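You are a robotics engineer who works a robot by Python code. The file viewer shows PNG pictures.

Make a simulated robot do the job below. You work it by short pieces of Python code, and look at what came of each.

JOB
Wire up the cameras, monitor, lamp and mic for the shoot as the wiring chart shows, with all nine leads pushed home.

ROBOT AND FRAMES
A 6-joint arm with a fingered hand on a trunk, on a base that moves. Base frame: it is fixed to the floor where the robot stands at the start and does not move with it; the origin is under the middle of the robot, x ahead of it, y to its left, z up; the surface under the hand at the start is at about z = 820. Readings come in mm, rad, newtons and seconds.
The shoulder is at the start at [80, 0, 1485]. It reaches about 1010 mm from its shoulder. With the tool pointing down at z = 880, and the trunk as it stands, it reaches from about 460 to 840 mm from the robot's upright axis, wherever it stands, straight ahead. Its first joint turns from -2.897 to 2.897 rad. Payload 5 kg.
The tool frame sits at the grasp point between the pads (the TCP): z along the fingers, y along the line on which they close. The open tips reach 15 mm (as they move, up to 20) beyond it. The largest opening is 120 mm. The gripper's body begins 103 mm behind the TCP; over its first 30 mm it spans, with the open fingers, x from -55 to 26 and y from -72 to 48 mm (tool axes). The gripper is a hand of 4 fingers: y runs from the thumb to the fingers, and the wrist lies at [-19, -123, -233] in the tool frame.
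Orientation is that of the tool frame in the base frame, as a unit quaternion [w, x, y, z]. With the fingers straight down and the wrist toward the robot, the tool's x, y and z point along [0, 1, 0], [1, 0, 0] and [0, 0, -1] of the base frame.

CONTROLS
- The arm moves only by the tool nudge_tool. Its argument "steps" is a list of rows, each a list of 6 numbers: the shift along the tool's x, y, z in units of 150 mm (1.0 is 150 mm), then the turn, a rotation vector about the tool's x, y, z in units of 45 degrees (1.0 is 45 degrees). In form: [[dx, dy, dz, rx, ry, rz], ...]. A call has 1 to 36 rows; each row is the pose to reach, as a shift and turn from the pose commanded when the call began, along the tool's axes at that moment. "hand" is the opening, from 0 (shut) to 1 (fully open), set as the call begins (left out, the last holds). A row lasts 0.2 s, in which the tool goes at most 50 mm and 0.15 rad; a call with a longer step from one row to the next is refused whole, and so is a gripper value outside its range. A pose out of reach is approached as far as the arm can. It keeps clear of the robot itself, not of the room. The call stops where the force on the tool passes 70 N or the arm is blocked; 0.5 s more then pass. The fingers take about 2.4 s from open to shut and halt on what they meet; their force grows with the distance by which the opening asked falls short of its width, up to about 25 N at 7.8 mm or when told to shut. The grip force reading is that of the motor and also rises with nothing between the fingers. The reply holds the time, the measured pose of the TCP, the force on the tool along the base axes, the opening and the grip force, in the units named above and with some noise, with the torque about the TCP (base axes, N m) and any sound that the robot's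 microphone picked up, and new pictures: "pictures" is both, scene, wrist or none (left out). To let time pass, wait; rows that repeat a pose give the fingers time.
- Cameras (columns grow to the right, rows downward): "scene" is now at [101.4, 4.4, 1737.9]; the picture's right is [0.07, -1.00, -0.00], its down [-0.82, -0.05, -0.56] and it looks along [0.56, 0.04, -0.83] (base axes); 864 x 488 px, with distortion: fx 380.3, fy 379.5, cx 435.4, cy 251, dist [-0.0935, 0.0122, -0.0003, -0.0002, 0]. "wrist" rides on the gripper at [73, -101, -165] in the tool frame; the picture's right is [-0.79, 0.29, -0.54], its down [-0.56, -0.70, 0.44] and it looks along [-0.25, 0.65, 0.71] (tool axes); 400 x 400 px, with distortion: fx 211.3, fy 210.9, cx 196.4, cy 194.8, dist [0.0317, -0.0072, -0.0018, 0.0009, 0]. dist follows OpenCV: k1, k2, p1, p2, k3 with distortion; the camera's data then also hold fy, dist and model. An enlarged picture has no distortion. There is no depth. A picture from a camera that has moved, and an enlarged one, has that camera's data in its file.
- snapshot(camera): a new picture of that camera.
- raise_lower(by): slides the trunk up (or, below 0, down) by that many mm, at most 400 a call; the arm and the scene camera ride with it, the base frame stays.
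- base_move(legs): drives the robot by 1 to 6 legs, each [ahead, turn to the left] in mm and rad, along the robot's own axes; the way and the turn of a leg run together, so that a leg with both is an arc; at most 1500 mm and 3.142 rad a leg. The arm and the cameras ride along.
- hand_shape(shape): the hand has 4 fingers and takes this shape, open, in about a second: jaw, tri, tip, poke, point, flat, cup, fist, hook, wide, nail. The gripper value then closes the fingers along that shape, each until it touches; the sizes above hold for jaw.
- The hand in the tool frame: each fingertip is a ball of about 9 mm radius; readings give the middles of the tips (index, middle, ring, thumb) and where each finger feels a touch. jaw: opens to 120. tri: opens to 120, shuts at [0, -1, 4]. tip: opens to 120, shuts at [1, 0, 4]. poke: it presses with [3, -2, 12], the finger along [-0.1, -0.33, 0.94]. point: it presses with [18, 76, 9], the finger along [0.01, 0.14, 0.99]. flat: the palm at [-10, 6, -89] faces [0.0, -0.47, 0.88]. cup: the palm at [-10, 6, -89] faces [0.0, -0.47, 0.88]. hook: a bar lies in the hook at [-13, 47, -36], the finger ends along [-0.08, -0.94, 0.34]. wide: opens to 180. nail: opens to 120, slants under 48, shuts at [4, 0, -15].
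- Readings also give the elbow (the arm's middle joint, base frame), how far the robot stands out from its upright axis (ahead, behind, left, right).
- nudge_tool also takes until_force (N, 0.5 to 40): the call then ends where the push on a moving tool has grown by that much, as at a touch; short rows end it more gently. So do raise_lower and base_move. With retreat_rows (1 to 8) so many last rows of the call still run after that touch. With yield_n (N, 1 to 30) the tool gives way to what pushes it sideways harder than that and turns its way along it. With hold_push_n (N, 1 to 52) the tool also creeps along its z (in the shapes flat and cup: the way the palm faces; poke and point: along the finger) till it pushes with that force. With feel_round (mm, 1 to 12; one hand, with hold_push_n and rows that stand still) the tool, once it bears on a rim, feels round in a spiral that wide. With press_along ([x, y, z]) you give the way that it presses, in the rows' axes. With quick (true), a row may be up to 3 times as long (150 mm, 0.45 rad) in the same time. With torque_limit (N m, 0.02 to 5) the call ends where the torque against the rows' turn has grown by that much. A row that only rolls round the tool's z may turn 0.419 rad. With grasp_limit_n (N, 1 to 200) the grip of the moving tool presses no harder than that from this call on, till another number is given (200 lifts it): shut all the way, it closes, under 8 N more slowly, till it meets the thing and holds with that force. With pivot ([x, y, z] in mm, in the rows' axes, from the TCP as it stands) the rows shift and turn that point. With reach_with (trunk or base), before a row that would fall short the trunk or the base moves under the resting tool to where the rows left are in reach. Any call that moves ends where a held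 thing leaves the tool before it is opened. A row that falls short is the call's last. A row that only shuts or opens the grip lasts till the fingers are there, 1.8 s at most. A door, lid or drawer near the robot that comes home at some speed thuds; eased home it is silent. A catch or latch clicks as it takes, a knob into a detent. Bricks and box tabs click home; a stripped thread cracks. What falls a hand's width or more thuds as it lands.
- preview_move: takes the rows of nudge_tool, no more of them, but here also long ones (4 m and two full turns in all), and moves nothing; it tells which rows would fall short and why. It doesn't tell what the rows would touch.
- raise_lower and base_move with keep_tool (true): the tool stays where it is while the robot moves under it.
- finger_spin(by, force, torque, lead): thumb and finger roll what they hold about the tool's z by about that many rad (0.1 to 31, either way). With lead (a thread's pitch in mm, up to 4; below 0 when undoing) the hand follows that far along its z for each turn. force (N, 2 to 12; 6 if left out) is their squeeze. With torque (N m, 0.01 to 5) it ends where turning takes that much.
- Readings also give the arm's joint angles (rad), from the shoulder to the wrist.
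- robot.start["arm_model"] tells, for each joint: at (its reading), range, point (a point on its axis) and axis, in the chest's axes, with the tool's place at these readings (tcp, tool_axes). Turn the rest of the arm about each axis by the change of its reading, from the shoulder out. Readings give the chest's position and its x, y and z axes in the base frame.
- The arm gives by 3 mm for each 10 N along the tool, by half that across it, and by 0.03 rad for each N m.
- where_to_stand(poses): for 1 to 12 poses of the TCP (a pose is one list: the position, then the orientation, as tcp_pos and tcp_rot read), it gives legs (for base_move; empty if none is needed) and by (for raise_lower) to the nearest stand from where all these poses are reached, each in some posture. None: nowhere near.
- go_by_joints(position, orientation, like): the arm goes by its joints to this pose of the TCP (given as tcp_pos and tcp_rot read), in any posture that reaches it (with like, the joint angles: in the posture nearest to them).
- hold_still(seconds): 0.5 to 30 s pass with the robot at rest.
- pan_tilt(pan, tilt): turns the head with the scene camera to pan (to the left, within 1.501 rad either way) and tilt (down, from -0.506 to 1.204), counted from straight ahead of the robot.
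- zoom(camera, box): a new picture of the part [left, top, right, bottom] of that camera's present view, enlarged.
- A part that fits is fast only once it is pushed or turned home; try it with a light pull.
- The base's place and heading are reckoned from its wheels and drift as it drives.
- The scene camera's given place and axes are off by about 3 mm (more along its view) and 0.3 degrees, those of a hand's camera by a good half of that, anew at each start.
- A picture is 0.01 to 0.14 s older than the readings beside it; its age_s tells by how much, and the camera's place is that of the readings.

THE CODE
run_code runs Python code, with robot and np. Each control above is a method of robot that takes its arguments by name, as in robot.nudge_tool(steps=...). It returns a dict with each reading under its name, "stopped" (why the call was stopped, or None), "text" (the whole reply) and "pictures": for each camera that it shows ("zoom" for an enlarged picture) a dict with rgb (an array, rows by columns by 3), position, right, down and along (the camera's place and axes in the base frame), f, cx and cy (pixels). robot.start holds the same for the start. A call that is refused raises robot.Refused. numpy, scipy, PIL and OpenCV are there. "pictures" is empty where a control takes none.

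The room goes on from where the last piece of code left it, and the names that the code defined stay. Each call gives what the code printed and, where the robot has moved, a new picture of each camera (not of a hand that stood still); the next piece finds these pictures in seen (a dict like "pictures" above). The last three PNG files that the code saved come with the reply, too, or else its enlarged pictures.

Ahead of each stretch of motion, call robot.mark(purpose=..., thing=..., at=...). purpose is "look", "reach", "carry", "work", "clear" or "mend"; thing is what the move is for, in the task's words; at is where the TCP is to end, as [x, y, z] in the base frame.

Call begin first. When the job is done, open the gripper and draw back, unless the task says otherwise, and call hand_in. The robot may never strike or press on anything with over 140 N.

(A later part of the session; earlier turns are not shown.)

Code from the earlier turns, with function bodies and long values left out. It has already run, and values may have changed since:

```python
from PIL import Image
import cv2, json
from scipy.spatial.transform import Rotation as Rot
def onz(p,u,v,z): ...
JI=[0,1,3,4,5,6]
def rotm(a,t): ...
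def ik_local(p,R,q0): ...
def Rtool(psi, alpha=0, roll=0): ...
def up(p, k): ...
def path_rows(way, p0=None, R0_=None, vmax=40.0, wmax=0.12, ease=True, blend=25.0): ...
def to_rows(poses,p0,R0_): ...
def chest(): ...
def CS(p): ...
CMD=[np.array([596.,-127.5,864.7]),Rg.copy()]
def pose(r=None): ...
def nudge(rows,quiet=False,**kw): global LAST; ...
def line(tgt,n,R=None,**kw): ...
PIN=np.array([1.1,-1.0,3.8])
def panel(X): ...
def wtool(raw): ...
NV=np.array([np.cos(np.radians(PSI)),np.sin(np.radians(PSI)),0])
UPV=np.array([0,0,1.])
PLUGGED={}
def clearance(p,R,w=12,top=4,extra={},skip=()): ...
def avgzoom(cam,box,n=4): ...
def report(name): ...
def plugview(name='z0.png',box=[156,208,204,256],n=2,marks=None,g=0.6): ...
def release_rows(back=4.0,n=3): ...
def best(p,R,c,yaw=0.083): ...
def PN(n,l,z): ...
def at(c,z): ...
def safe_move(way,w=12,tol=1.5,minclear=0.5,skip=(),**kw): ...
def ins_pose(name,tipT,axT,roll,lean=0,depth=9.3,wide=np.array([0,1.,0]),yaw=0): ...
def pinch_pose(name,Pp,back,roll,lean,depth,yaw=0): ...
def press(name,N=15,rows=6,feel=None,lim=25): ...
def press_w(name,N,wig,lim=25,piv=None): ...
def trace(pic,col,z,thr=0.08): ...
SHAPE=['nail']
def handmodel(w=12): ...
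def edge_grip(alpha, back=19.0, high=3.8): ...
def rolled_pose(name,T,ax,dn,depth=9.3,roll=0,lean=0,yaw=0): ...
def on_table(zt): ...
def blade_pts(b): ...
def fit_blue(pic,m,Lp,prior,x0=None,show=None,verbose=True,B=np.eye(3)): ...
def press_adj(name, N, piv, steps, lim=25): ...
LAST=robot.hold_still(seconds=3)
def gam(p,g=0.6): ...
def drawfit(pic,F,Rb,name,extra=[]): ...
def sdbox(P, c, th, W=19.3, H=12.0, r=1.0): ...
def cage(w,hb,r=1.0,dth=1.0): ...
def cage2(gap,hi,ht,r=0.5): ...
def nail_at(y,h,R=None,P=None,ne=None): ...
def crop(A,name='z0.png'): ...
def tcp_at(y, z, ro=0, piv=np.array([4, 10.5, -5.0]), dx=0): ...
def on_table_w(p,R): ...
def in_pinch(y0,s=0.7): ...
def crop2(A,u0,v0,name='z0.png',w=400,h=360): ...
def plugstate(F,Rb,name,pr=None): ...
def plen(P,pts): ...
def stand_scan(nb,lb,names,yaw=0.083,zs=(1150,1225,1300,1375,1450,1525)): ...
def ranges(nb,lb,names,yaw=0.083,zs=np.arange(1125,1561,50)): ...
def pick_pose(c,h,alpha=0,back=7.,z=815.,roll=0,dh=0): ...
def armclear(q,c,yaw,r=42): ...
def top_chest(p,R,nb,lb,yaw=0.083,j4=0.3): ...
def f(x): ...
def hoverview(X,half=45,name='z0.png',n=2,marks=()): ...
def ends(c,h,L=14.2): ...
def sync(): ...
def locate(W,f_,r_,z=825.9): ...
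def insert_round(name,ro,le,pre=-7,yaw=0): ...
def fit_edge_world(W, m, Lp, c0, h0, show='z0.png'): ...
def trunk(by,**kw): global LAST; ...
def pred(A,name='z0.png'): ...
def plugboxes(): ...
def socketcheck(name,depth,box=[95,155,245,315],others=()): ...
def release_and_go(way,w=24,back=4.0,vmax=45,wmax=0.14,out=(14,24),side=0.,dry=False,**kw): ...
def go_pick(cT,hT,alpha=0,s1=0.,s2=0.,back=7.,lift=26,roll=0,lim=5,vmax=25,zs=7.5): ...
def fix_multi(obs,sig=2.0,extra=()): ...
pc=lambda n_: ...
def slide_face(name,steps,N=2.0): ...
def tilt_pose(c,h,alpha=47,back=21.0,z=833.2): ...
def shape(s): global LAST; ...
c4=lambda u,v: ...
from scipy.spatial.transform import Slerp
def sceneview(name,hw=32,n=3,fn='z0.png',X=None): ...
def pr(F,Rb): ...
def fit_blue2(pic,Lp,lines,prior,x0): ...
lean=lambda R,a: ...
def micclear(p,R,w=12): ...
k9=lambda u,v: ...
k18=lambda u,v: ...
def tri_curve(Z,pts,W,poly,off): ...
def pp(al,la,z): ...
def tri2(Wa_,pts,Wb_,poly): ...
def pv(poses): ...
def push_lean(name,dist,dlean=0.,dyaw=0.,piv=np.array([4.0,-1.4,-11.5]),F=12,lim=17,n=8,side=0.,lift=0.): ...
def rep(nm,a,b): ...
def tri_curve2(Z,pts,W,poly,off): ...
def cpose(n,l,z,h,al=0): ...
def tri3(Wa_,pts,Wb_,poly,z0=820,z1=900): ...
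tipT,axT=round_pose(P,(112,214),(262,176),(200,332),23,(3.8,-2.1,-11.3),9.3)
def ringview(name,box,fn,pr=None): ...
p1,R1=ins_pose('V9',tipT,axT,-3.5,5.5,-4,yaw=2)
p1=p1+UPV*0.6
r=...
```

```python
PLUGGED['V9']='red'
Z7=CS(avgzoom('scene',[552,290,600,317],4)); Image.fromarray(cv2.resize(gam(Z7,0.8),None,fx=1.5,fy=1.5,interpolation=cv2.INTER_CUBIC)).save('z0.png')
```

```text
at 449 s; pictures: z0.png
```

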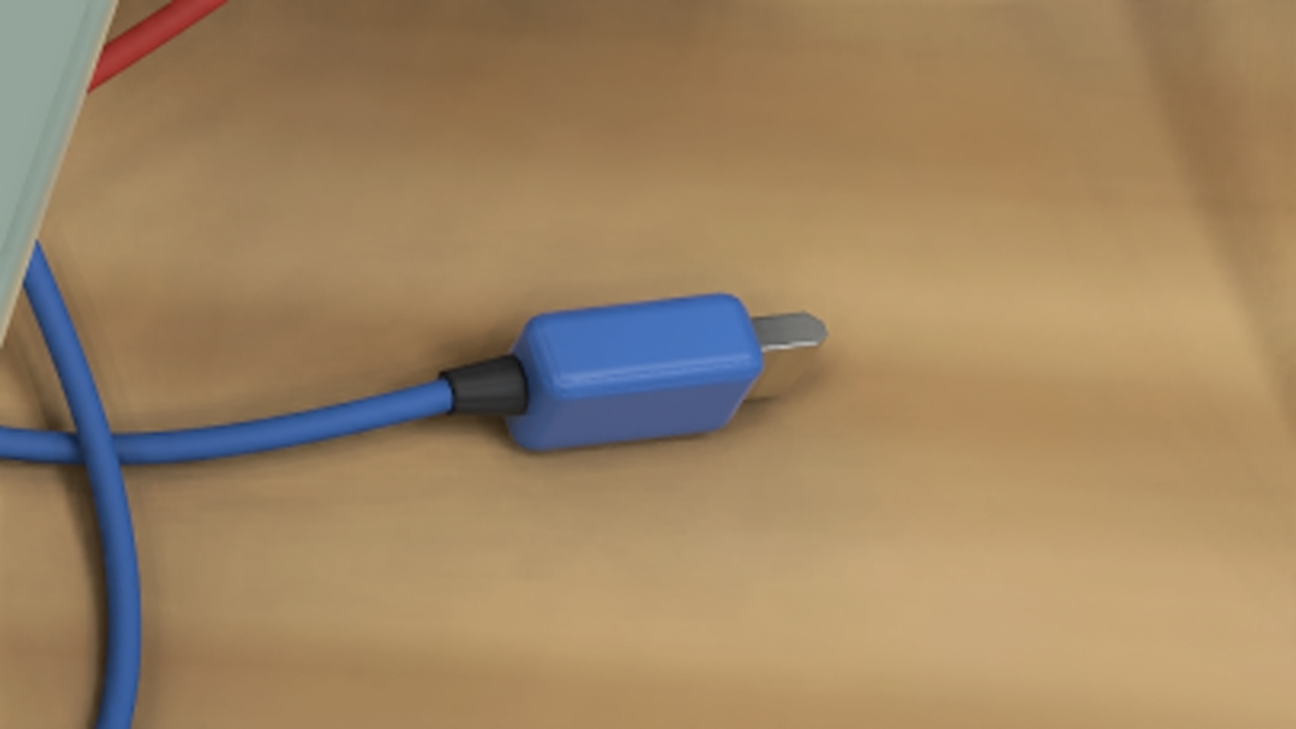

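```python
k15=lambda u,v:((u+0.5)/1.5-0.5,(v+0.5)/1.5-0.5)
Lp=[k15(*v) for v in [(545,314),(640,302),(725,293),(745,303),(762,355),(742,405),(722,428),(620,442),(535,451),(512,436),(507,420),(525,328)]]
c0=onz(Z7,*k15(635,372),829.5)
cb,hb=fit_edge_world(Z7,{},Lp,c0,-75); cb=cb+np.array([0.8,-1.2,0])
SHAPE[0]='tip'
for h in (-45,-30,-20,-5,10):
    p,R=tilt_pose(PN(-118,-250,829.5),h); print(h,clearance(p,R,24,5)[2:],[(round(e,1),q[JI].round(2)) for q,e in (best(p+UPV*dz,R,chest()[0]) for dz in (0,50))])
for le in (-3,-8,-14):
    p,R=rolled_pose('MONVID',*edge_grip(47,21),9.5,0,le); q,e=best(p,R,chest()[0]); print(le,round(e,1),q[JI].round(2),clearance(p,R,12,4))
SHAPE[0]='nail'
for h in (103,140,160,175):
    R=Rtool(h,0); print(h,[(round(e,1),q[JI].round(2)) for q,e in (best(PN(-110,-240,820.5+dz),R,chest()[0]) for dz in (0,50))])
```

```text
F [ 676.6 -280.3  829.5] ypr [-0.1 -0.1  0.7] rms 0.52 sd [0.6 0.8 0.9]
[ 673.  -266.6  829.5] [-111.7 -248.5  829.5] -75.1
-45 [(9.8, 'curled', 'table'), (42.6, 'palm', 'table'), (57.6, 'thumb', 'relief V5')] [(np.float64(0.0), array([ 0.21,  0.12,  1.46, -0.99, -1.48,  2.56])), (np.float64(0.0), array([ 0.21,  0.12,  1.61, -0.98, -1.56,  2.43]))]
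-30 [(9.8, 'curled', 'table'), (42.6, 'palm', 'table'), (68.6, 'thumb', 'relief V5')] [(np.float64(0.0), array([ 0.29, -0.01,  1.61, -0.93, -1.22,  2.34])), (np.float64(0.0), array([ 0.29, -0.01,  1.76, -0.9 , -1.31,  2.22]))]
-20 [(9.8, 'curled', 'table'), (42.6, 'palm', 'table'), (70.3, 'flange', 'table')] [(np.float64(0.0), array([ 0.37, -0.07,  1.69, -0.84, -1.02,  2.16])), (np.float64(0.0), array([ 0.37, -0.07,  1.83, -0.79, -1.12,  2.04]))]
-5 [(9.8, 'curled', 'table'), (42.6, 'palm', 'table'), (70.3, 'flange', 'table')] [(np.float64(0.0), array([ 0.53, -0.13,  1.74, -0.56, -0.74,  1.74])), (np.float64(0.0), array([ 0.53, -0.13,  1.89, -0.49, -0.87,  1.64]))]
10 [(9.8, 'curled', 'table'), (42.6, 'palm', 'table'), (71.4, 'flange', 'table')] [(np.float64(0.0), array([ 0.71, -0.13,  1.74,  0.01, -0.62,  1.05])), (np.float64(0.0), array([ 0.71, -0.13,  1.89,  0.01, -0.76,  1.05]))]
-3 0.0 [ 0.85  0.59  0.98  0.89 -1.62  1.58] [(-1.5, 'index', 'low'), (1.0, 'index', 'shelf'), (12.0, 'index', 'MON'), (12.0, 'thumb', 'MON')]
-8 0.0 [ 0.84  0.61  1.    0.83 -1.67  1.66] [(2.5, 'index', 'low'), (3.3, 'index', 'shelf'), (10.7, 'thumb', 'MON'), (12.9, 'index', 'MON')]
-14 0.0 [ 0.82  0.64  0.99  0.76 -1.73  1.74] [(6.1, 'index', 'shelf'), (7.4, 'index', 'low'), (8.7, 'thumb', 'MON'), (13.6, 'index', 'MON')]
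103 [(np.float64(0.0), array([ 0.79,  0.26,  1.49,  0.52, -1.36, -0.94])), (np.float64(0.0), array([ 0.79,  0.28,  1.61,  0.51, -1.48, -0.87]))]
140 [(np.float64(0.0), array([ 0.81,  0.48,  1.16,  0.65, -1.64, -1.56])), (np.float64(0.0), array([ 0.81,  0.48,  1.3 ,  0.66, -1.76, -1.47]))]
160 [(np.float64(0.0), array([ 0.79,  0.61,  0.93,  0.61, -1.76, -1.88])), (np.float64(0.0), array([ 0.79,  0.6 ,  1.1 ,  0.63, -1.88, -1.78]))]
175 [(np.float64(0.0), array([ 0.76,  0.72,  0.74,  0.54, -1.81, -2.12])), (np.float64(0.0), array([ 0.76,  0.69,  0.94,  0.57, -1.96, -2.03]))]
at 449 s; pictures: z0.png
```

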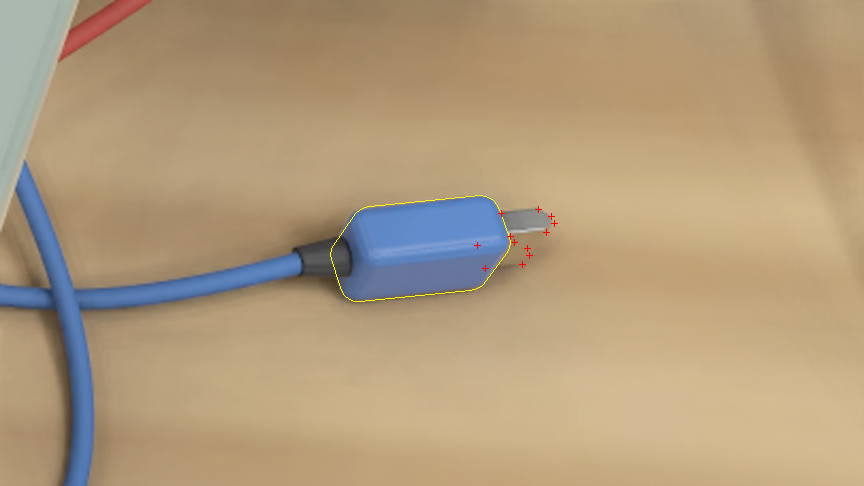

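```python
SHAPE[0]='tip'
for h in (-75,-68,-60):
  for al in (42,47):
    p,R=tilt_pose(cb,h,al); print(h,al,[c_ for c_ in clearance(p,R,24,7) if c_[2]!='table'][:3])
    for cz_ in (1300,1360,1413):
        c_=chest()[0].copy(); c_[2]=cz_; print('     ',cz_,[(round(float(e),1),q[[3,4,5,6]].round(2),) for q,e in (best(p+UPV*dz,R,c_) for dz in (0,50))], armclear(best(p,R,c_)[0],c_,0.083))
SHAPE[0]='nail'
```

```text
-75 42 [(-13.9, 'flange', 'BC'), (-11.0, 'flange', 'GC'), (5.2, 'flange', 'BCbtn')]
      1300 [(14.9, array([ 1.36, -0.98, -2.01,  2.63])), (30.8, array([ 1.51, -1.06, -2.01,  2.5 ]))] (18, 'BC')
      1360 [(0.0, array([ 1.17, -0.9 , -1.97,  2.78])), (11.3, array([ 1.33, -0.97, -2.01,  2.66]))] (6, 'BC')
      1413 [(0.0, array([ 0.97, -0.86, -1.86,  2.92])), (0.0, array([ 1.16, -0.9 , -1.96,  2.79]))] (6, 'BC')
-75 47 [(-11.6, 'flange', 'BC'), (-7.0, 'flange', 'relief BCPOW'), (-6.6, 'flange', 'plug BCPOW')]
      1300 [(7.2, array([ 1.33, -1.03, -2.01,  2.7 ])), (22.1, array([ 1.48, -1.1 , -2.01,  2.56]))] (14, 'BC')
      1360 [(0.0, array([ 1.14, -0.96, -1.94,  2.86])), (3.7, array([ 1.3 , -1.01, -2.01,  2.72]))] (9, 'BC')
      1413 [(0.7, array([ 0.93, -0.91, -1.83,  3.  ])), (0.0, array([ 1.13, -0.95, -1.94,  2.87]))] (9, 'BC')
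-68 42 [(10.9, 'flange', 'BC'), (15.6, 'flange', 'GC'), (16.0, 'flange', 'relief BCPOW')]
      1300 [(0.0, array([ 1.44, -0.99, -2.  ,  2.52])), (14.0, array([ 1.58, -1.05, -2.01,  2.4 ]))] (31, 'BC')
      1360 [(0.0, array([ 1.29, -0.93, -1.9 ,  2.67])), (0.0, array([ 1.42, -0.98, -1.99,  2.55]))] (31, 'BC')
      1413 [(0.0, array([ 1.11, -0.9 , -1.8 ,  2.81])), (0.0, array([ 1.28, -0.93, -1.9 ,  2.68]))] (31, 'BC')
-68 47 [(4.0, 'flange', 'relief BCPOW'), (8.2, 'flange', 'plug BCPOW'), (14.9, 'flange', 'BC')]
      1300 [(0.0, array([ 1.43, -1.04, -1.96,  2.59])), (4.6, array([ 1.55, -1.1 , -2.01,  2.46]))] (35, 'BC')
      1360 [(0.0, array([ 1.27, -0.99, -1.87,  2.75])), (0.0, array([ 1.41, -1.03, -1.95,  2.62]))] (35, 'BC')
      1413 [(0.0, array([ 1.08, -0.95, -1.78,  2.89])), (0.0, array([ 1.26, -0.99, -1.87,  2.75]))] (35, 'BC')
-60 42 [(32.5, 'flange', 'relief BCPOW'), (37.5, 'flange', 'plug BCPOW'), (39.3, 'thumb', 'relief V5')]
      1300 [(0.0, array([ 1.56, -0.99, -1.91,  2.41])), (0.0, array([ 1.66, -1.04, -1.98,  2.28]))] (61, 'BC')
      1360 [(0.0, array([ 1.41, -0.95, -1.82,  2.55])), (0.0, array([ 1.54, -0.98, -1.9 ,  2.43]))] (61, 'BC')
      1413 [(0.0, array([ 1.24, -0.92, -1.72,  2.68])), (0.0, array([ 1.4 , -0.95, -1.81,  2.56]))] (61, 'BC')
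-60 47 [(26.2, 'flange', 'relief BCPOW'), (32.5, 'flange', 'plug BCPOW'), (32.7, 'flange', 'relief BCVID')]
      1300 [(0.0, array([ 1.55, -1.04, -1.87,  2.48])), (0.0, array([ 1.66, -1.08, -1.93,  2.36]))] (66, 'BC')
      1360 [(0.0, array([ 1.4 , -1.  , -1.78,  2.63])), (0.0, array([ 1.53, -1.03, -1.85,  2.51]))] (66, 'BC')
      1413 [(0.0, array([ 1.22, -0.98, -1.69,  2.77])), (0.0, array([ 1.39, -1.  , -1.77,  2.64]))] (66, 'BC')
at 449 s; pictures: none, as the robot has not moved
```

```python
Rk=Rtool(hb+180,0); NPc=np.array([3.6,-1.0,-15.]); pk=at(cb,834)-Rk@NPc; ph=pk+UPV*45-NV*4
p0,R0_=pose(); sl=Slerp([0,1],Rot.from_matrix([R0_,Rk]))
way=[(p0-NV*50+UPV*30,R0_),(PN(-100,-265,892),sl(0.45).as_matrix()),(ph,Rk)]
release_and_go(way,w=23,back=8,side=0,dry=True,out=(18,14))
print([clearance(p,R,23,3,skip=['plug V9','relief V9']) for p,R in release_rows(8)][-1])
robot.mark(purpose='reach',thing='blue lead plug for monitor VIDEO, to turn it',at=[float(v) for v in pk])
r=release_and_go(way,w=23,back=8,side=0,out=(18,14))
W2=hoverview(cb,half=60,name='z1.png'); 
B=Rtool(hb,0)@rotm(np.array([1.,0,0]),np.pi/2); drawfit(W2,cb+B[:,0]*14.2,B,'z1.png')
_=sceneview('V9',hw=48)
```

```text
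rows 21 ik err 0.0 qmin [ 0.38  0.16  1.3  -0.64 -1.49 -0.94] qmax [ 0.82  0.42  1.8   0.53 -1.24  1.42] clear [(24.2, 'cam', 'MON'), (40.6, 'index', 'relief V9')]
[(3.5, 'thumb', 'plug V5'), (8.0, 'thumb', 'relief V5'), (8.1, 'cam', 'MON')]
rows 21 ik err 0.0 qmin [ 0.38  0.16  1.3  -0.64 -1.49 -0.94] qmax [ 0.82  0.42  1.8   0.53 -1.24  1.42] clear [(24.2, 'cam', 'MON'), (40.6, 'index', 'relief V9')]
t 453.7 p [ 674.5 -270.5  863.2] F [-0.2, 0.2, 0.4] T [-0.01, 0.0, -0.01] w 23.7 ff 0.0 stop None
   tips [4.5, 21.2, -13.8] [3.3, -22.2, -15.9] q [0.815, 0.305, 0.0, 1.555, 0.529, -1.482, -0.937]
   > joints allow a turn about the tool's z of: [2.618, -1.92]
   cmd [ 671.668 -271.374  864.   ] fk [ 674.257 -270.58   863.733] dR [-0.091  0.07  -0.022]
sync preview [ 674.2 -270.5  864. ] meas [ 674.4 -270.5  863.5] dR [-0.01  0.06 -0.01]
socket px [638.5 362.9] px/mm n,l,z [array([-0.8 , -4.26]), array([-5.13, -0.28]), array([ 1.66, -2.76])]
at 454 s; pictures: scene, wrist, z1.png, z0.png
```

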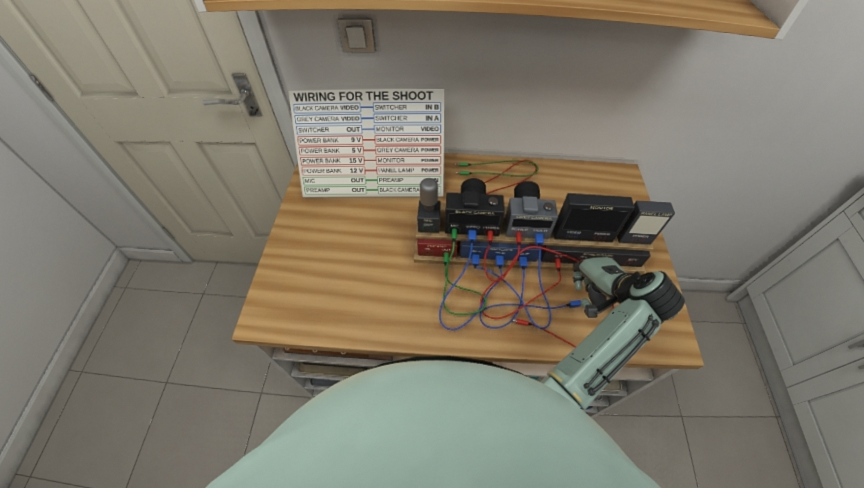

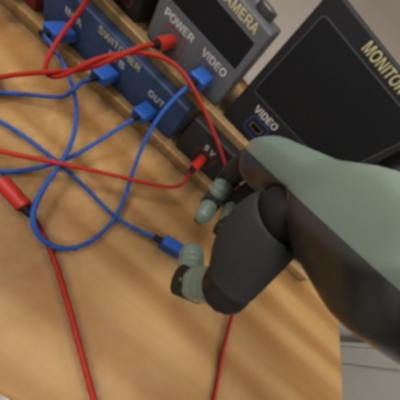

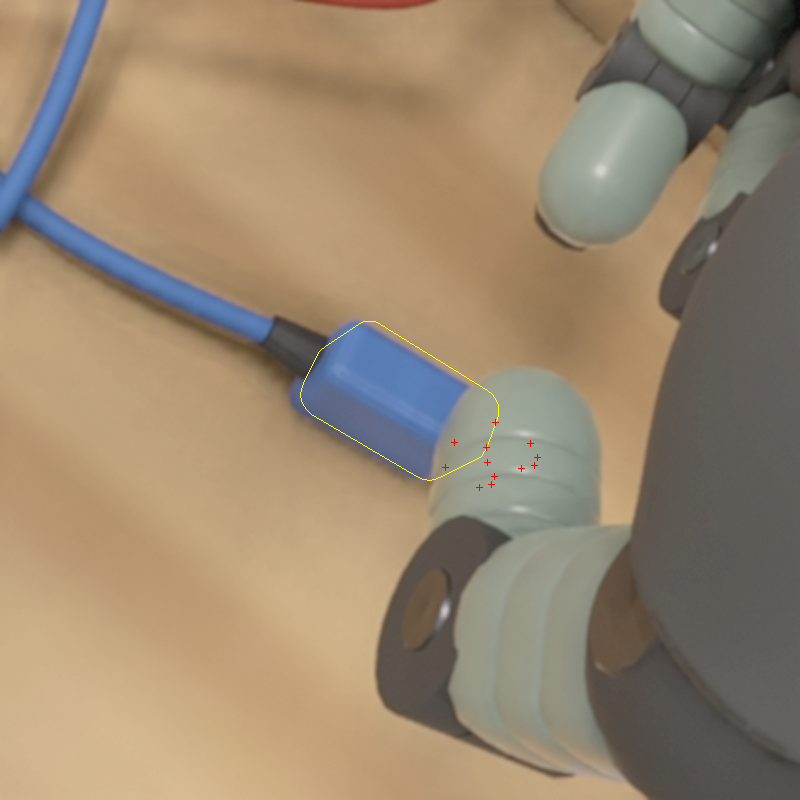

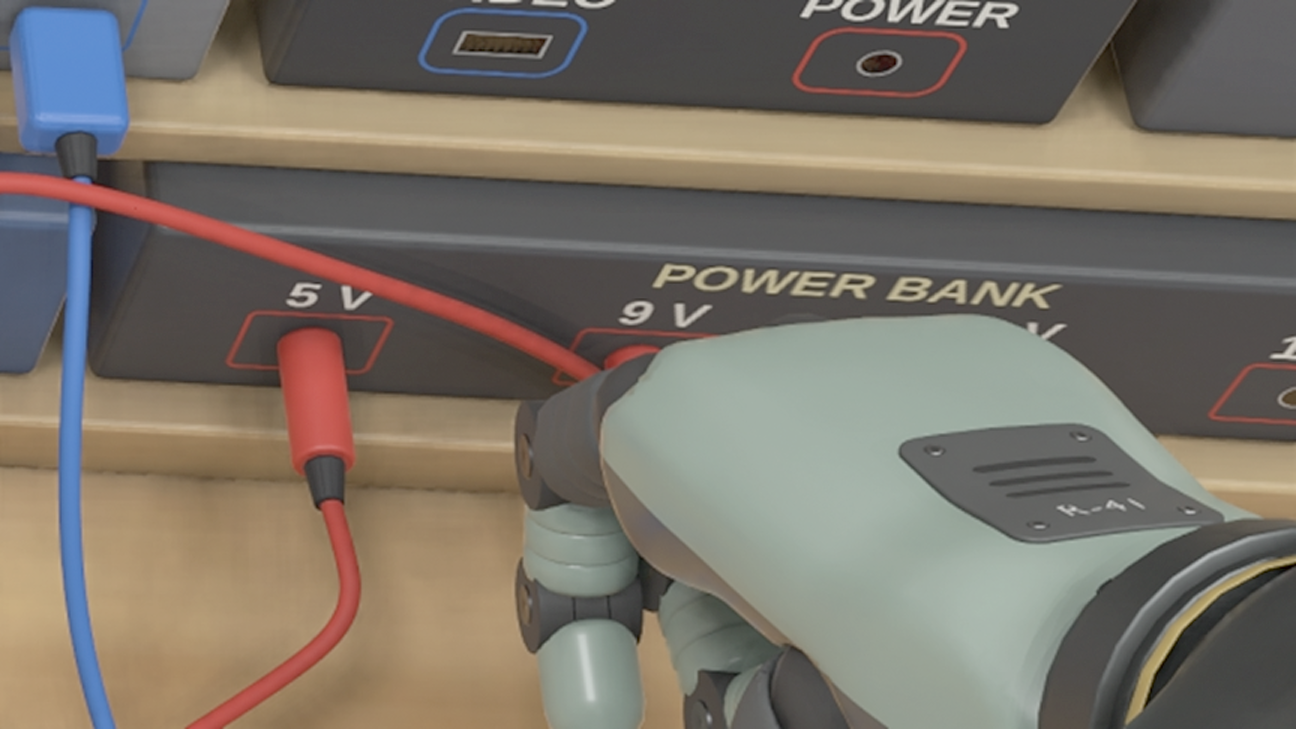

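```python
cb=cb+(onz(W2,391,400,829.5)-onz(W2,400,400,829.5)); pk=at(cb,834)-Rk@NPc
r=safe_move([(pk+UPV*15,Rk),(pk,Rk)],w=23,vmax=18,blend=8.,quiet=True,minclear=-2); print(r['stopped'],r['contact_force'],r.get('touch'))
r=nudge([[0,0,0,0,0,0]],hand=0,grasp_limit_n=5,quiet=True); print('shut: w',r['width'],'ff',r['finger_force'],'touch',r.get('touch'),r['contact_force'])
R2=Rtool(hb+180+60,0); c2_=PN(-108,-248,834); p2=c2_-R2@NPc
robot.mark(purpose='carry',thing='turn the blue plug to face the stand',at=[float(v) for v in p2])
if r.get('touch') and r['touch'][0] and r['touch'][3]:
    sl=Slerp([0,1],Rot.from_matrix([Rk,R2])); poses=[]
    for s_,dz in [(0.03,2.5),(0.13,4),(0.26,4),(0.39,4),(0.52,4),(0.65,4),(0.78,4),(0.9,3.5),(0.98,2),(1,0.3)]:
        R=sl(s_).as_matrix(); poses.append((at(cb,834)*(1-s_)+c2_*s_+UPV*dz-R@NPc,R))
    r=nudge(to_rows(poses,*pose()),quiet=True); print(r['stopped'],r['contact_force'],r.get('touch'))
    P=plugview('z1.png',box=[140,190,230,280])
```

```text
ik err 0.0 q end [ 0.81  0.29  1.44  0.54 -1.37 -1.  ] clear (5.0, 'index', 'table')
None [0.2, 0.0, 0.8] None
shut: w 6.7 ff 4.8 touch [[5.4, 4.2, -14.5], None, None, [3.1, -8.1, -17.1]] [0.4, 0.6, 0.0]
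None [1.2, 1.1, 0.5] [[5.0, 4.1, -15.7], None, None, [2.6, -7.9, -17.0]]
at 459 s; pictures: scene, wrist, z1.png
```

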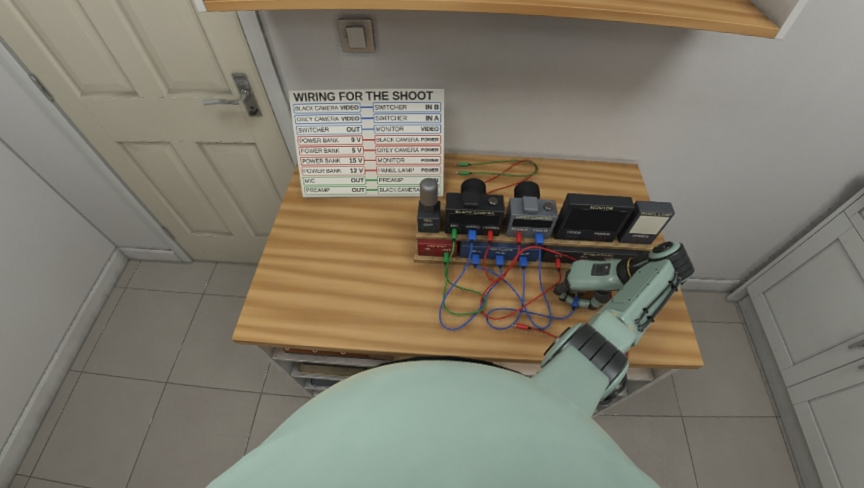

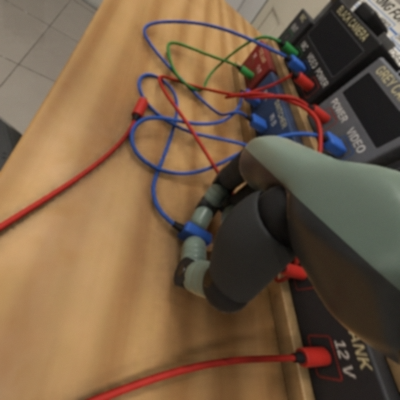

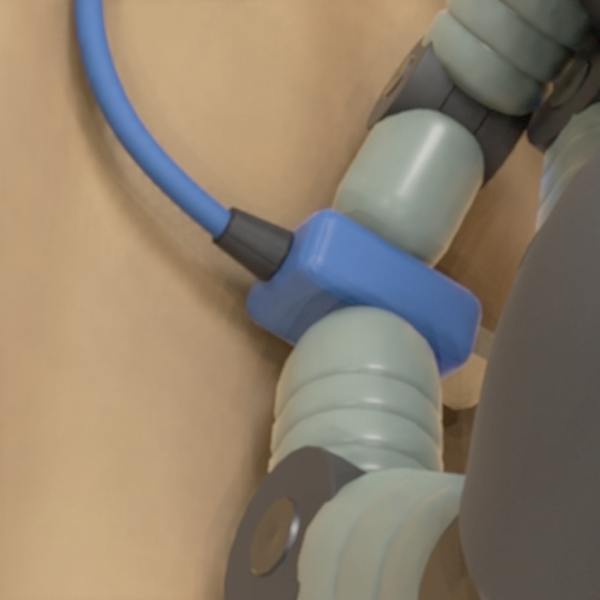

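```python
p0,R0_=pose()
robot.mark(purpose='reach',thing='blue lead plug for monitor VIDEO',at=[float(v) for v in tilt_pose(PN(-108,-248,829.5),-15)[0]])
r=nudge(to_rows([(p0,R0_),(p0+UPV*1,R0_),(p0+UPV*6,R0_),(p0+UPV*18,R0_),(p0+UPV*34,R0_)],p0,R0_),hand=26/120,quiet=True); print(r['stopped'],r['contact_force'])
Z7=CS(avgzoom('scene',[545,285,609,321],3)); Image.fromarray(cv2.resize(gam(Z7,0.8),None,fx=1.5,fy=1.5,interpolation=cv2.INTER_CUBIC)).save('z0.png')
W2=hoverview(PN(-108,-248,829.5),half=60,name='z1.png')
```

```text
None [0.9, -0.3, -0.7]
at 461 s; pictures: scene, wrist, z0.png, z1.png
```

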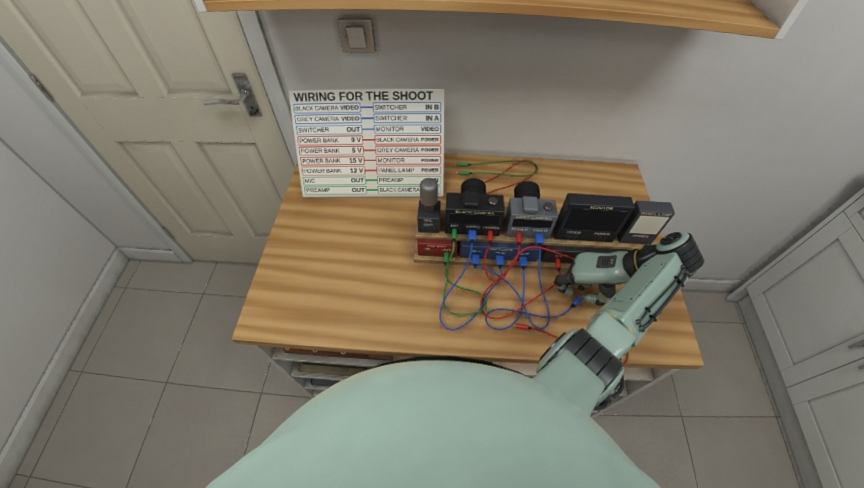

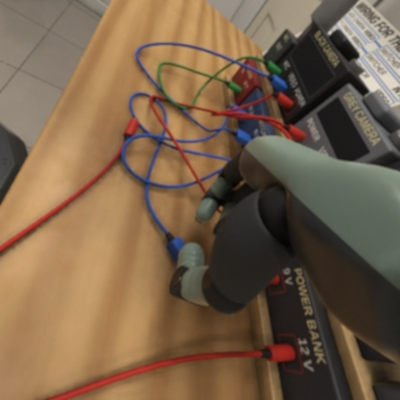

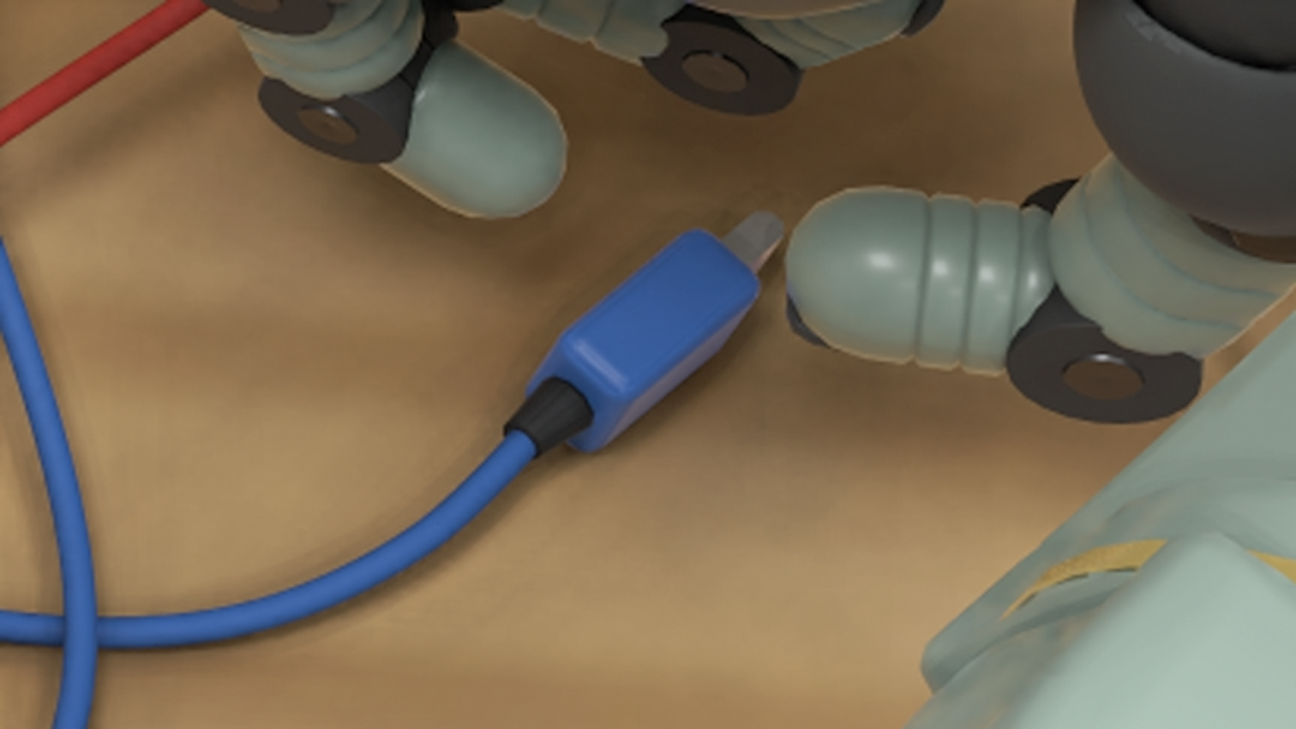

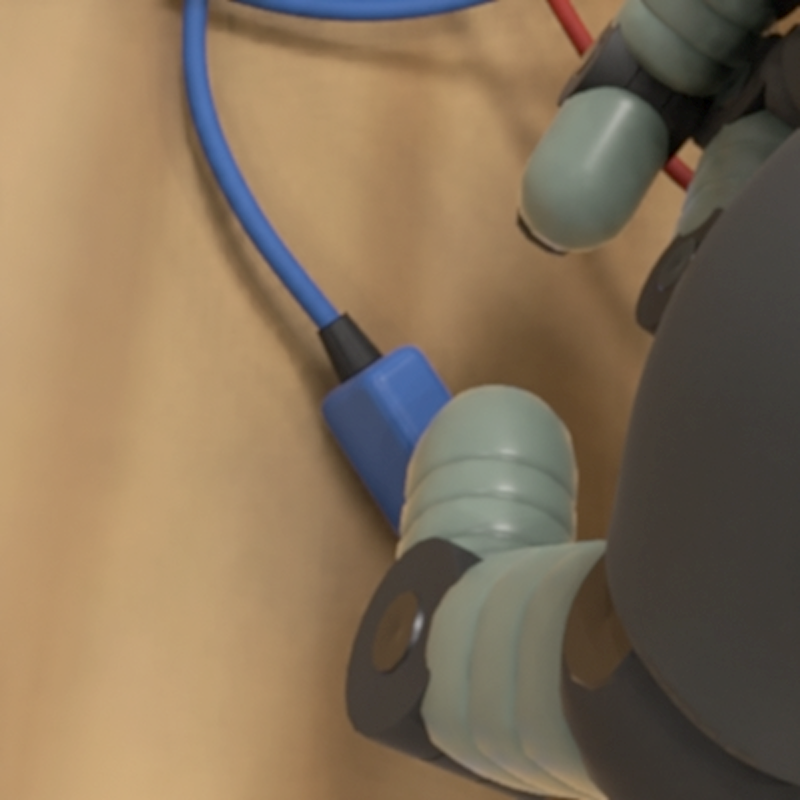

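```python
Lp=[k15(*v) for v in [(696,229),(718,238),(756,275),(757,295),(730,342),(665,400),(598,449),(575,448),(528,390),(562,335),(620,284),(682,234)]]
c0=onz(Z7,*k15(640,340),829.5)
cb,hb=fit_edge_world(Z7,{},Lp,c0,-42)
Lp=[(412,347),(432,370),(450,397),(395,350),(345,383),(322,408),(350,462),(395,530)]
cb2,hb2=fit_edge_world(W2,{},Lp,cb,hb,show='z1.png')
SHAPE[0]='tip'
pk,Rk=tilt_pose(cb2,hb); print([c_ for c_ in clearance(pk,Rk,24,7) if c_[2]!='table'][:3])
ph=pk+UPV*55-Rtool(hb,0)[:,0]*12; print(clearance(ph,Rk,120,3))
SHAPE[0]='nail'
way=[(PN(-125,-252,895),Rtool(130,3)),(PN(-135,-250,915),Rtool(60,15)),(PN(-132,-245,910),Rtool(5,30)),(ph,Rk)]
c_,yaw=chest(); Rz=rotm(UPV,yaw); q=np.array(LAST['joint angles'])
for p,R in path_rows(way,vmax=30,wmax=0.14):
    q,e=ik_local(Rz.T@(p-c_),Rz.T@R,q); print(panel(p).round(0),round(e,1),q[JI].round(2),clearance(p,R,26,1))
```

```text
F [ 689.4 -281.6  829.5] ypr [ 0.  -2.1  0.1] rms 0.49 sd [0.6 0.7 0.8]
[ 679.2 -271.7  829.5] [-105.9 -254.1  829.5] -44.1
F [ 690.2 -282.1  829.5] ypr [-0.1  1.2  0.3] rms 0.37 sd [0.5 1.1 1. ]
[ 679.8 -272.4  829.5] [-105.4 -254.9  829.5] -42.9
[(45.8, 'thumb', 'relief V5'), (54.9, 'thumb', 'plug V5'), (61.7, 'thumb', 'relief V9')]
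[(33.8, 'thumb', 'relief V5'), (39.0, 'thumb', 'plug V5'), (49.7, 'thumb', 'relief GCVID')]
[-107. -249.  859.] 0.0 [ 0.79  0.63  1.    0.62 -1.85 -1.83] [(44.5, 'thumb', 'table')]
[-111. -250.  868.] 0.0 [ 0.81  0.59  1.11  0.65 -1.84 -1.69] [(53.4, 'index', 'relief V5')]
[-116. -250.  877.] 0.0 [ 0.83  0.54  1.21  0.66 -1.83 -1.56] [(58.5, 'index', 'relief V5')]
[-121. -251.  886.] 0.0 [ 0.84  0.5   1.31  0.67 -1.81 -1.41] [(65.3, 'index', 'relief V5')]
[-124. -252.  894.] 0.0 [ 0.86  0.46  1.4   0.67 -1.78 -1.28] [(71.3, 'index', 'relief V5')]
[-126. -252.  897.] 0.0 [ 0.87  0.42  1.46  0.67 -1.74 -1.16] [(74.6, 'index', 'relief V5')]
[-127. -252.  899.] 0.0 [ 0.88  0.39  1.52  0.66 -1.7  -1.03] [(77.0, 'index', 'relief V5')]
[-128. -251.  902.] 0.0 [ 0.88  0.35  1.57  0.64 -1.65 -0.91] [(79.0, 'index', 'relief V9')]
[-129. -251.  904.] 0.0 [ 0.88  0.32  1.63  0.62 -1.61 -0.78] [(79.5, 'index', 'relief V9')]
[-130. -251.  906.] 0.0 [ 0.88  0.28  1.68  0.58 -1.56 -0.66] [(80.7, 'index', 'relief V9')]
[-132. -251.  908.] 0.0 [ 0.88  0.25  1.74  0.54 -1.52 -0.52] [(82.7, 'index', 'relief V9')]
[-133. -250.  910.] 0.0 [ 0.86  0.22  1.78  0.49 -1.49 -0.38] [(85.2, 'index', 'relief V9')]
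[-134. -250.  913.] 0.0 [ 0.85  0.19  1.83  0.42 -1.46 -0.24] [(88.3, 'index', 'relief V9')]
[-135. -250.  914.] 0.0 [ 0.83  0.16  1.87  0.36 -1.42 -0.09] [(91.8, 'index', 'relief V9')]
[-135. -249.  914.] 0.0 [ 0.81  0.13  1.9   0.29 -1.38  0.05] [(94.4, 'index', 'relief V9')]
[-134. -249.  914.] 0.0 [ 0.79  0.09  1.93  0.23 -1.32  0.19] [(96.8, 'index', 'relief V9')]
[-134. -248.  913.] 0.0 [ 0.76  0.05  1.96  0.14 -1.27  0.36] [(98.1, 'thumb', 'table')]
[-133. -247.  912.] 0.0 [ 0.72  0.03  1.98  0.05 -1.23  0.52] [(97.2, 'thumb', 'table')]
[-133. -247.  912.] 0.0 [ 0.68  0.    1.99 -0.05 -1.21  0.71] [(96.5, 'thumb', 'table')]
[-133. -246.  911.] 0.0 [ 0.63 -0.01  2.   -0.16 -1.2   0.9 ] [(95.8, 'thumb', 'table')]
[-132. -245.  910.] 0.0 [ 0.58 -0.02  1.99 -0.27 -1.21  1.09] [(95.1, 'thumb', 'table')]
[-131. -244.  908.] 0.0 [ 0.52 -0.03  1.98 -0.4  -1.22  1.29] [(92.9, 'thumb', 'table')]
[-129. -244.  905.] 0.0 [ 0.46 -0.03  1.95 -0.53 -1.23  1.5 ] [(89.5, 'thumb', 'table')]
[-128. -243.  902.] 0.0 [ 0.39 -0.03  1.91 -0.66 -1.27  1.71] [(85.9, 'thumb', 'table')]
[-126. -242.  899.] 0.0 [ 0.34 -0.01  1.86 -0.77 -1.32  1.9 ] [(82.6, 'thumb', 'table')]
[-124. -241.  896.] 0.0 [ 0.29  0.02  1.8  -0.86 -1.39  2.07] [(77.2, 'curled', 'table')]
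[-123. -240.  893.] 0.0 [ 0.24  0.07  1.72 -0.93 -1.47  2.24] [(71.3, 'curled', 'table')]
[-121. -239.  891.] 0.0 [ 0.22  0.1   1.66 -0.97 -1.53  2.36] [(66.8, 'curled', 'table')]
[-121. -239.  890.] 0.0 [ 0.21  0.12  1.62 -0.98 -1.56  2.42] [(64.4, 'thumb', 'relief V5')]
at 461 s; pictures: z0.png, z1.png
```

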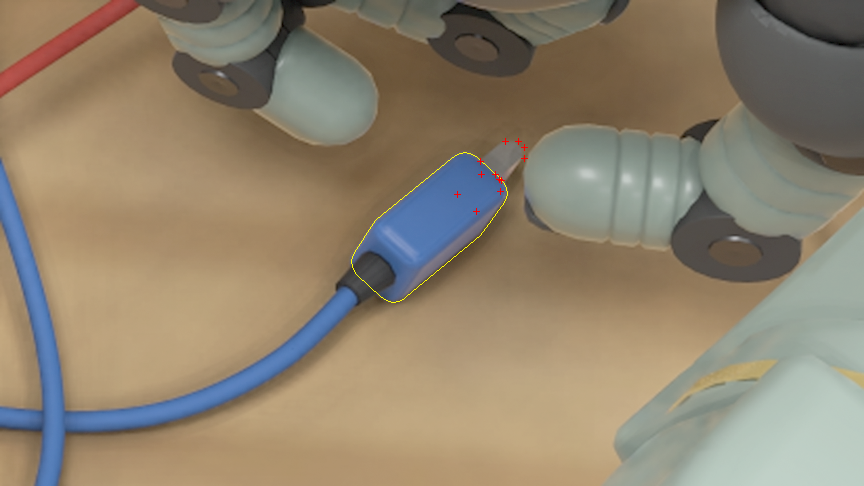

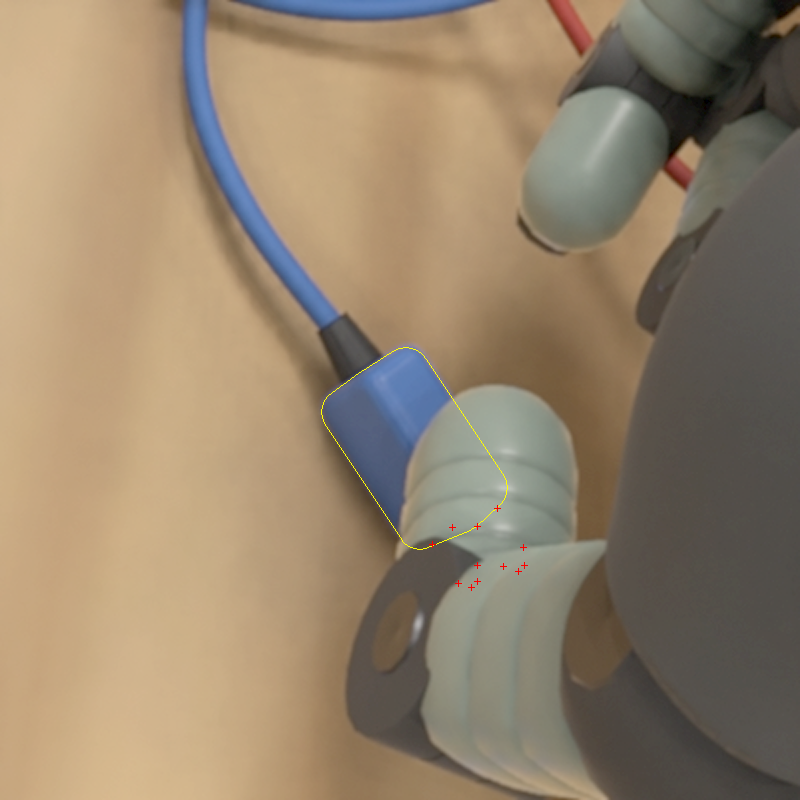

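```python
r=safe_move(way,w=26,vmax=30,wmax=0.14,quiet=True); sync(); shape('tip')
W2=hoverview(cb2,half=50,name='z1.png'); B=Rtool(hb,0)@rotm(np.array([1.,0,0]),np.pi/2); _=drawfit(W2,cb2+B[:,0]*14.2,B,'z1.png')
```

```text
ik err 0.0 q end [ 0.21  0.12  1.62 -0.98 -1.56  2.42] clear (44.5, 'thumb', 'table')
sync preview [ 663.  -257.7  890.2] meas [ 663.6 -257.4  890.4] dR [ 0.09  0.06 -0.02]
tip 115.8 [[0.0, 67.9, 3.3], [-11.2, -5.9, -56.0], [-32.9, -8.1, -65.7], [0.9, -67.7, 2.4]]
at 468 s; pictures: scene, wrist, z1.png
```

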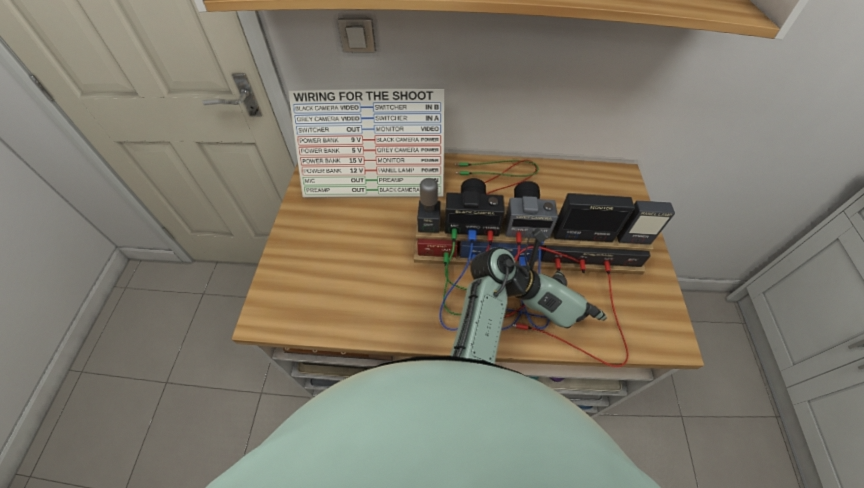

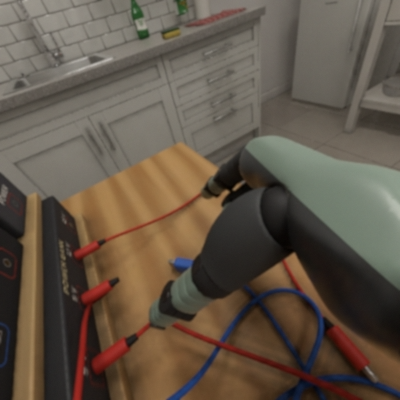

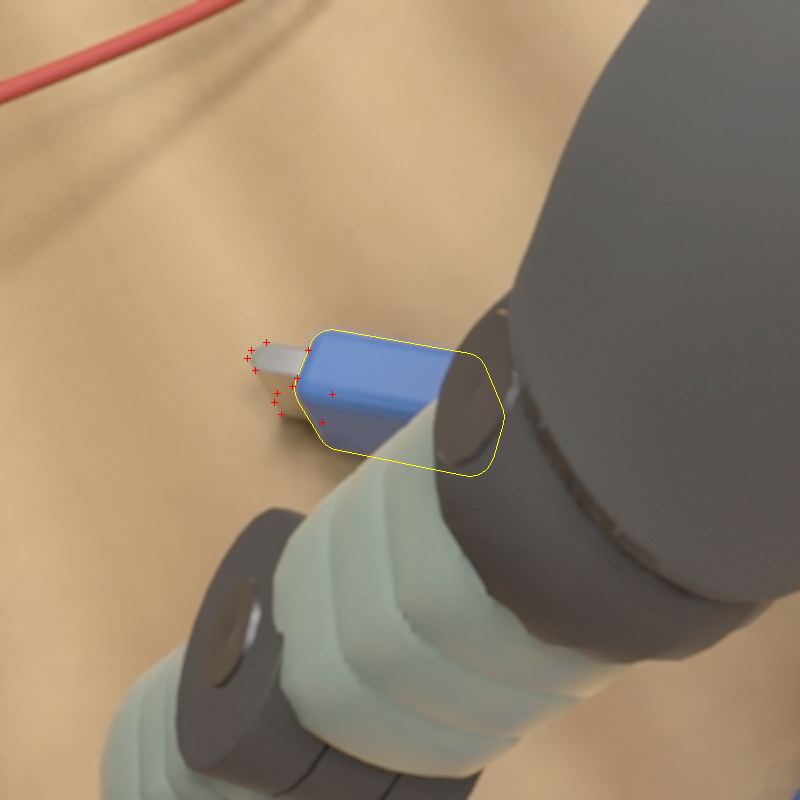

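```python
pk,Rk=tilt_pose(cb2,hb,47,20.5,833.0)
r=line(pk+UPV*24-Rtool(hb,0)[:,0]*4,9,R=Rk,hand=25/120,quiet=True); print(r['width'],r['contact_force'])
r=nudge(to_rows([(pk+UPV*14-Rtool(hb,0)[:,0]*1,Rk),(pk+UPV*6,Rk),(pk+UPV*2.5,Rk)],*pose()),quiet=True); print(r['width'],r['contact_force'],r.get('touch'))
r=line(pk-UPV*0.5,2,until_force=2.5,quiet=True); CMD[1]=Rk; print(r['stopped'],r['contact_force'],r.get('touch'),(CMD[0]+Rk@PIN).round(1))
r=nudge([[0,0,0,0,0,0]],hand=0,grasp_limit_n=10,quiet=True); print('shut: w',r['width'],'ff',r['finger_force'],'touch',r.get('touch'),r['contact_force'],r['fingertips'][0],r['fingertips'][3])
r=line(CMD[0]+UPV*24,3,quiet=True,hand=0,grasp_limit_n=18); print('lift: w',r['width'],'ff',r['finger_force'],'touch',r.get('touch'),r['contact_force'],r['fingertips'][0],r['fingertips'][3])
A11=wtool(up(avgzoom('wrist',[140,212,204,276],3),2)); Image.fromarray(gam(A11,0.6)).save('z0.png')
```

```text
26.3 [-0.4, 0.6, 0.2]
23.6 [-1.0, 0.6, 0.6] None
None [-0.3, 0.4, 1.2] [None, None, None, [-6.8, -23.8, 15.1]] [ 675.2 -268.   832.5]
shut: w 5.3 ff 4.2 touch [[2.0, 3.1, 5.4], None, None, [-0.5, -10.1, 5.9]] [0.7, -1.2, 2.6] [2.9, 11.0, 4.7] [0.8, -15.0, 4.1]
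lift: w 6.5 ff 8.5 touch [[2.2, 3.5, 5.3], None, None, [0.6, -7.6, 4.2]] [-0.7, 0.7, -0.2] [2.9, 11.0, 4.7] [0.5, -14.8, 3.0]
at 475 s; pictures: scene, wrist, z0.png
```

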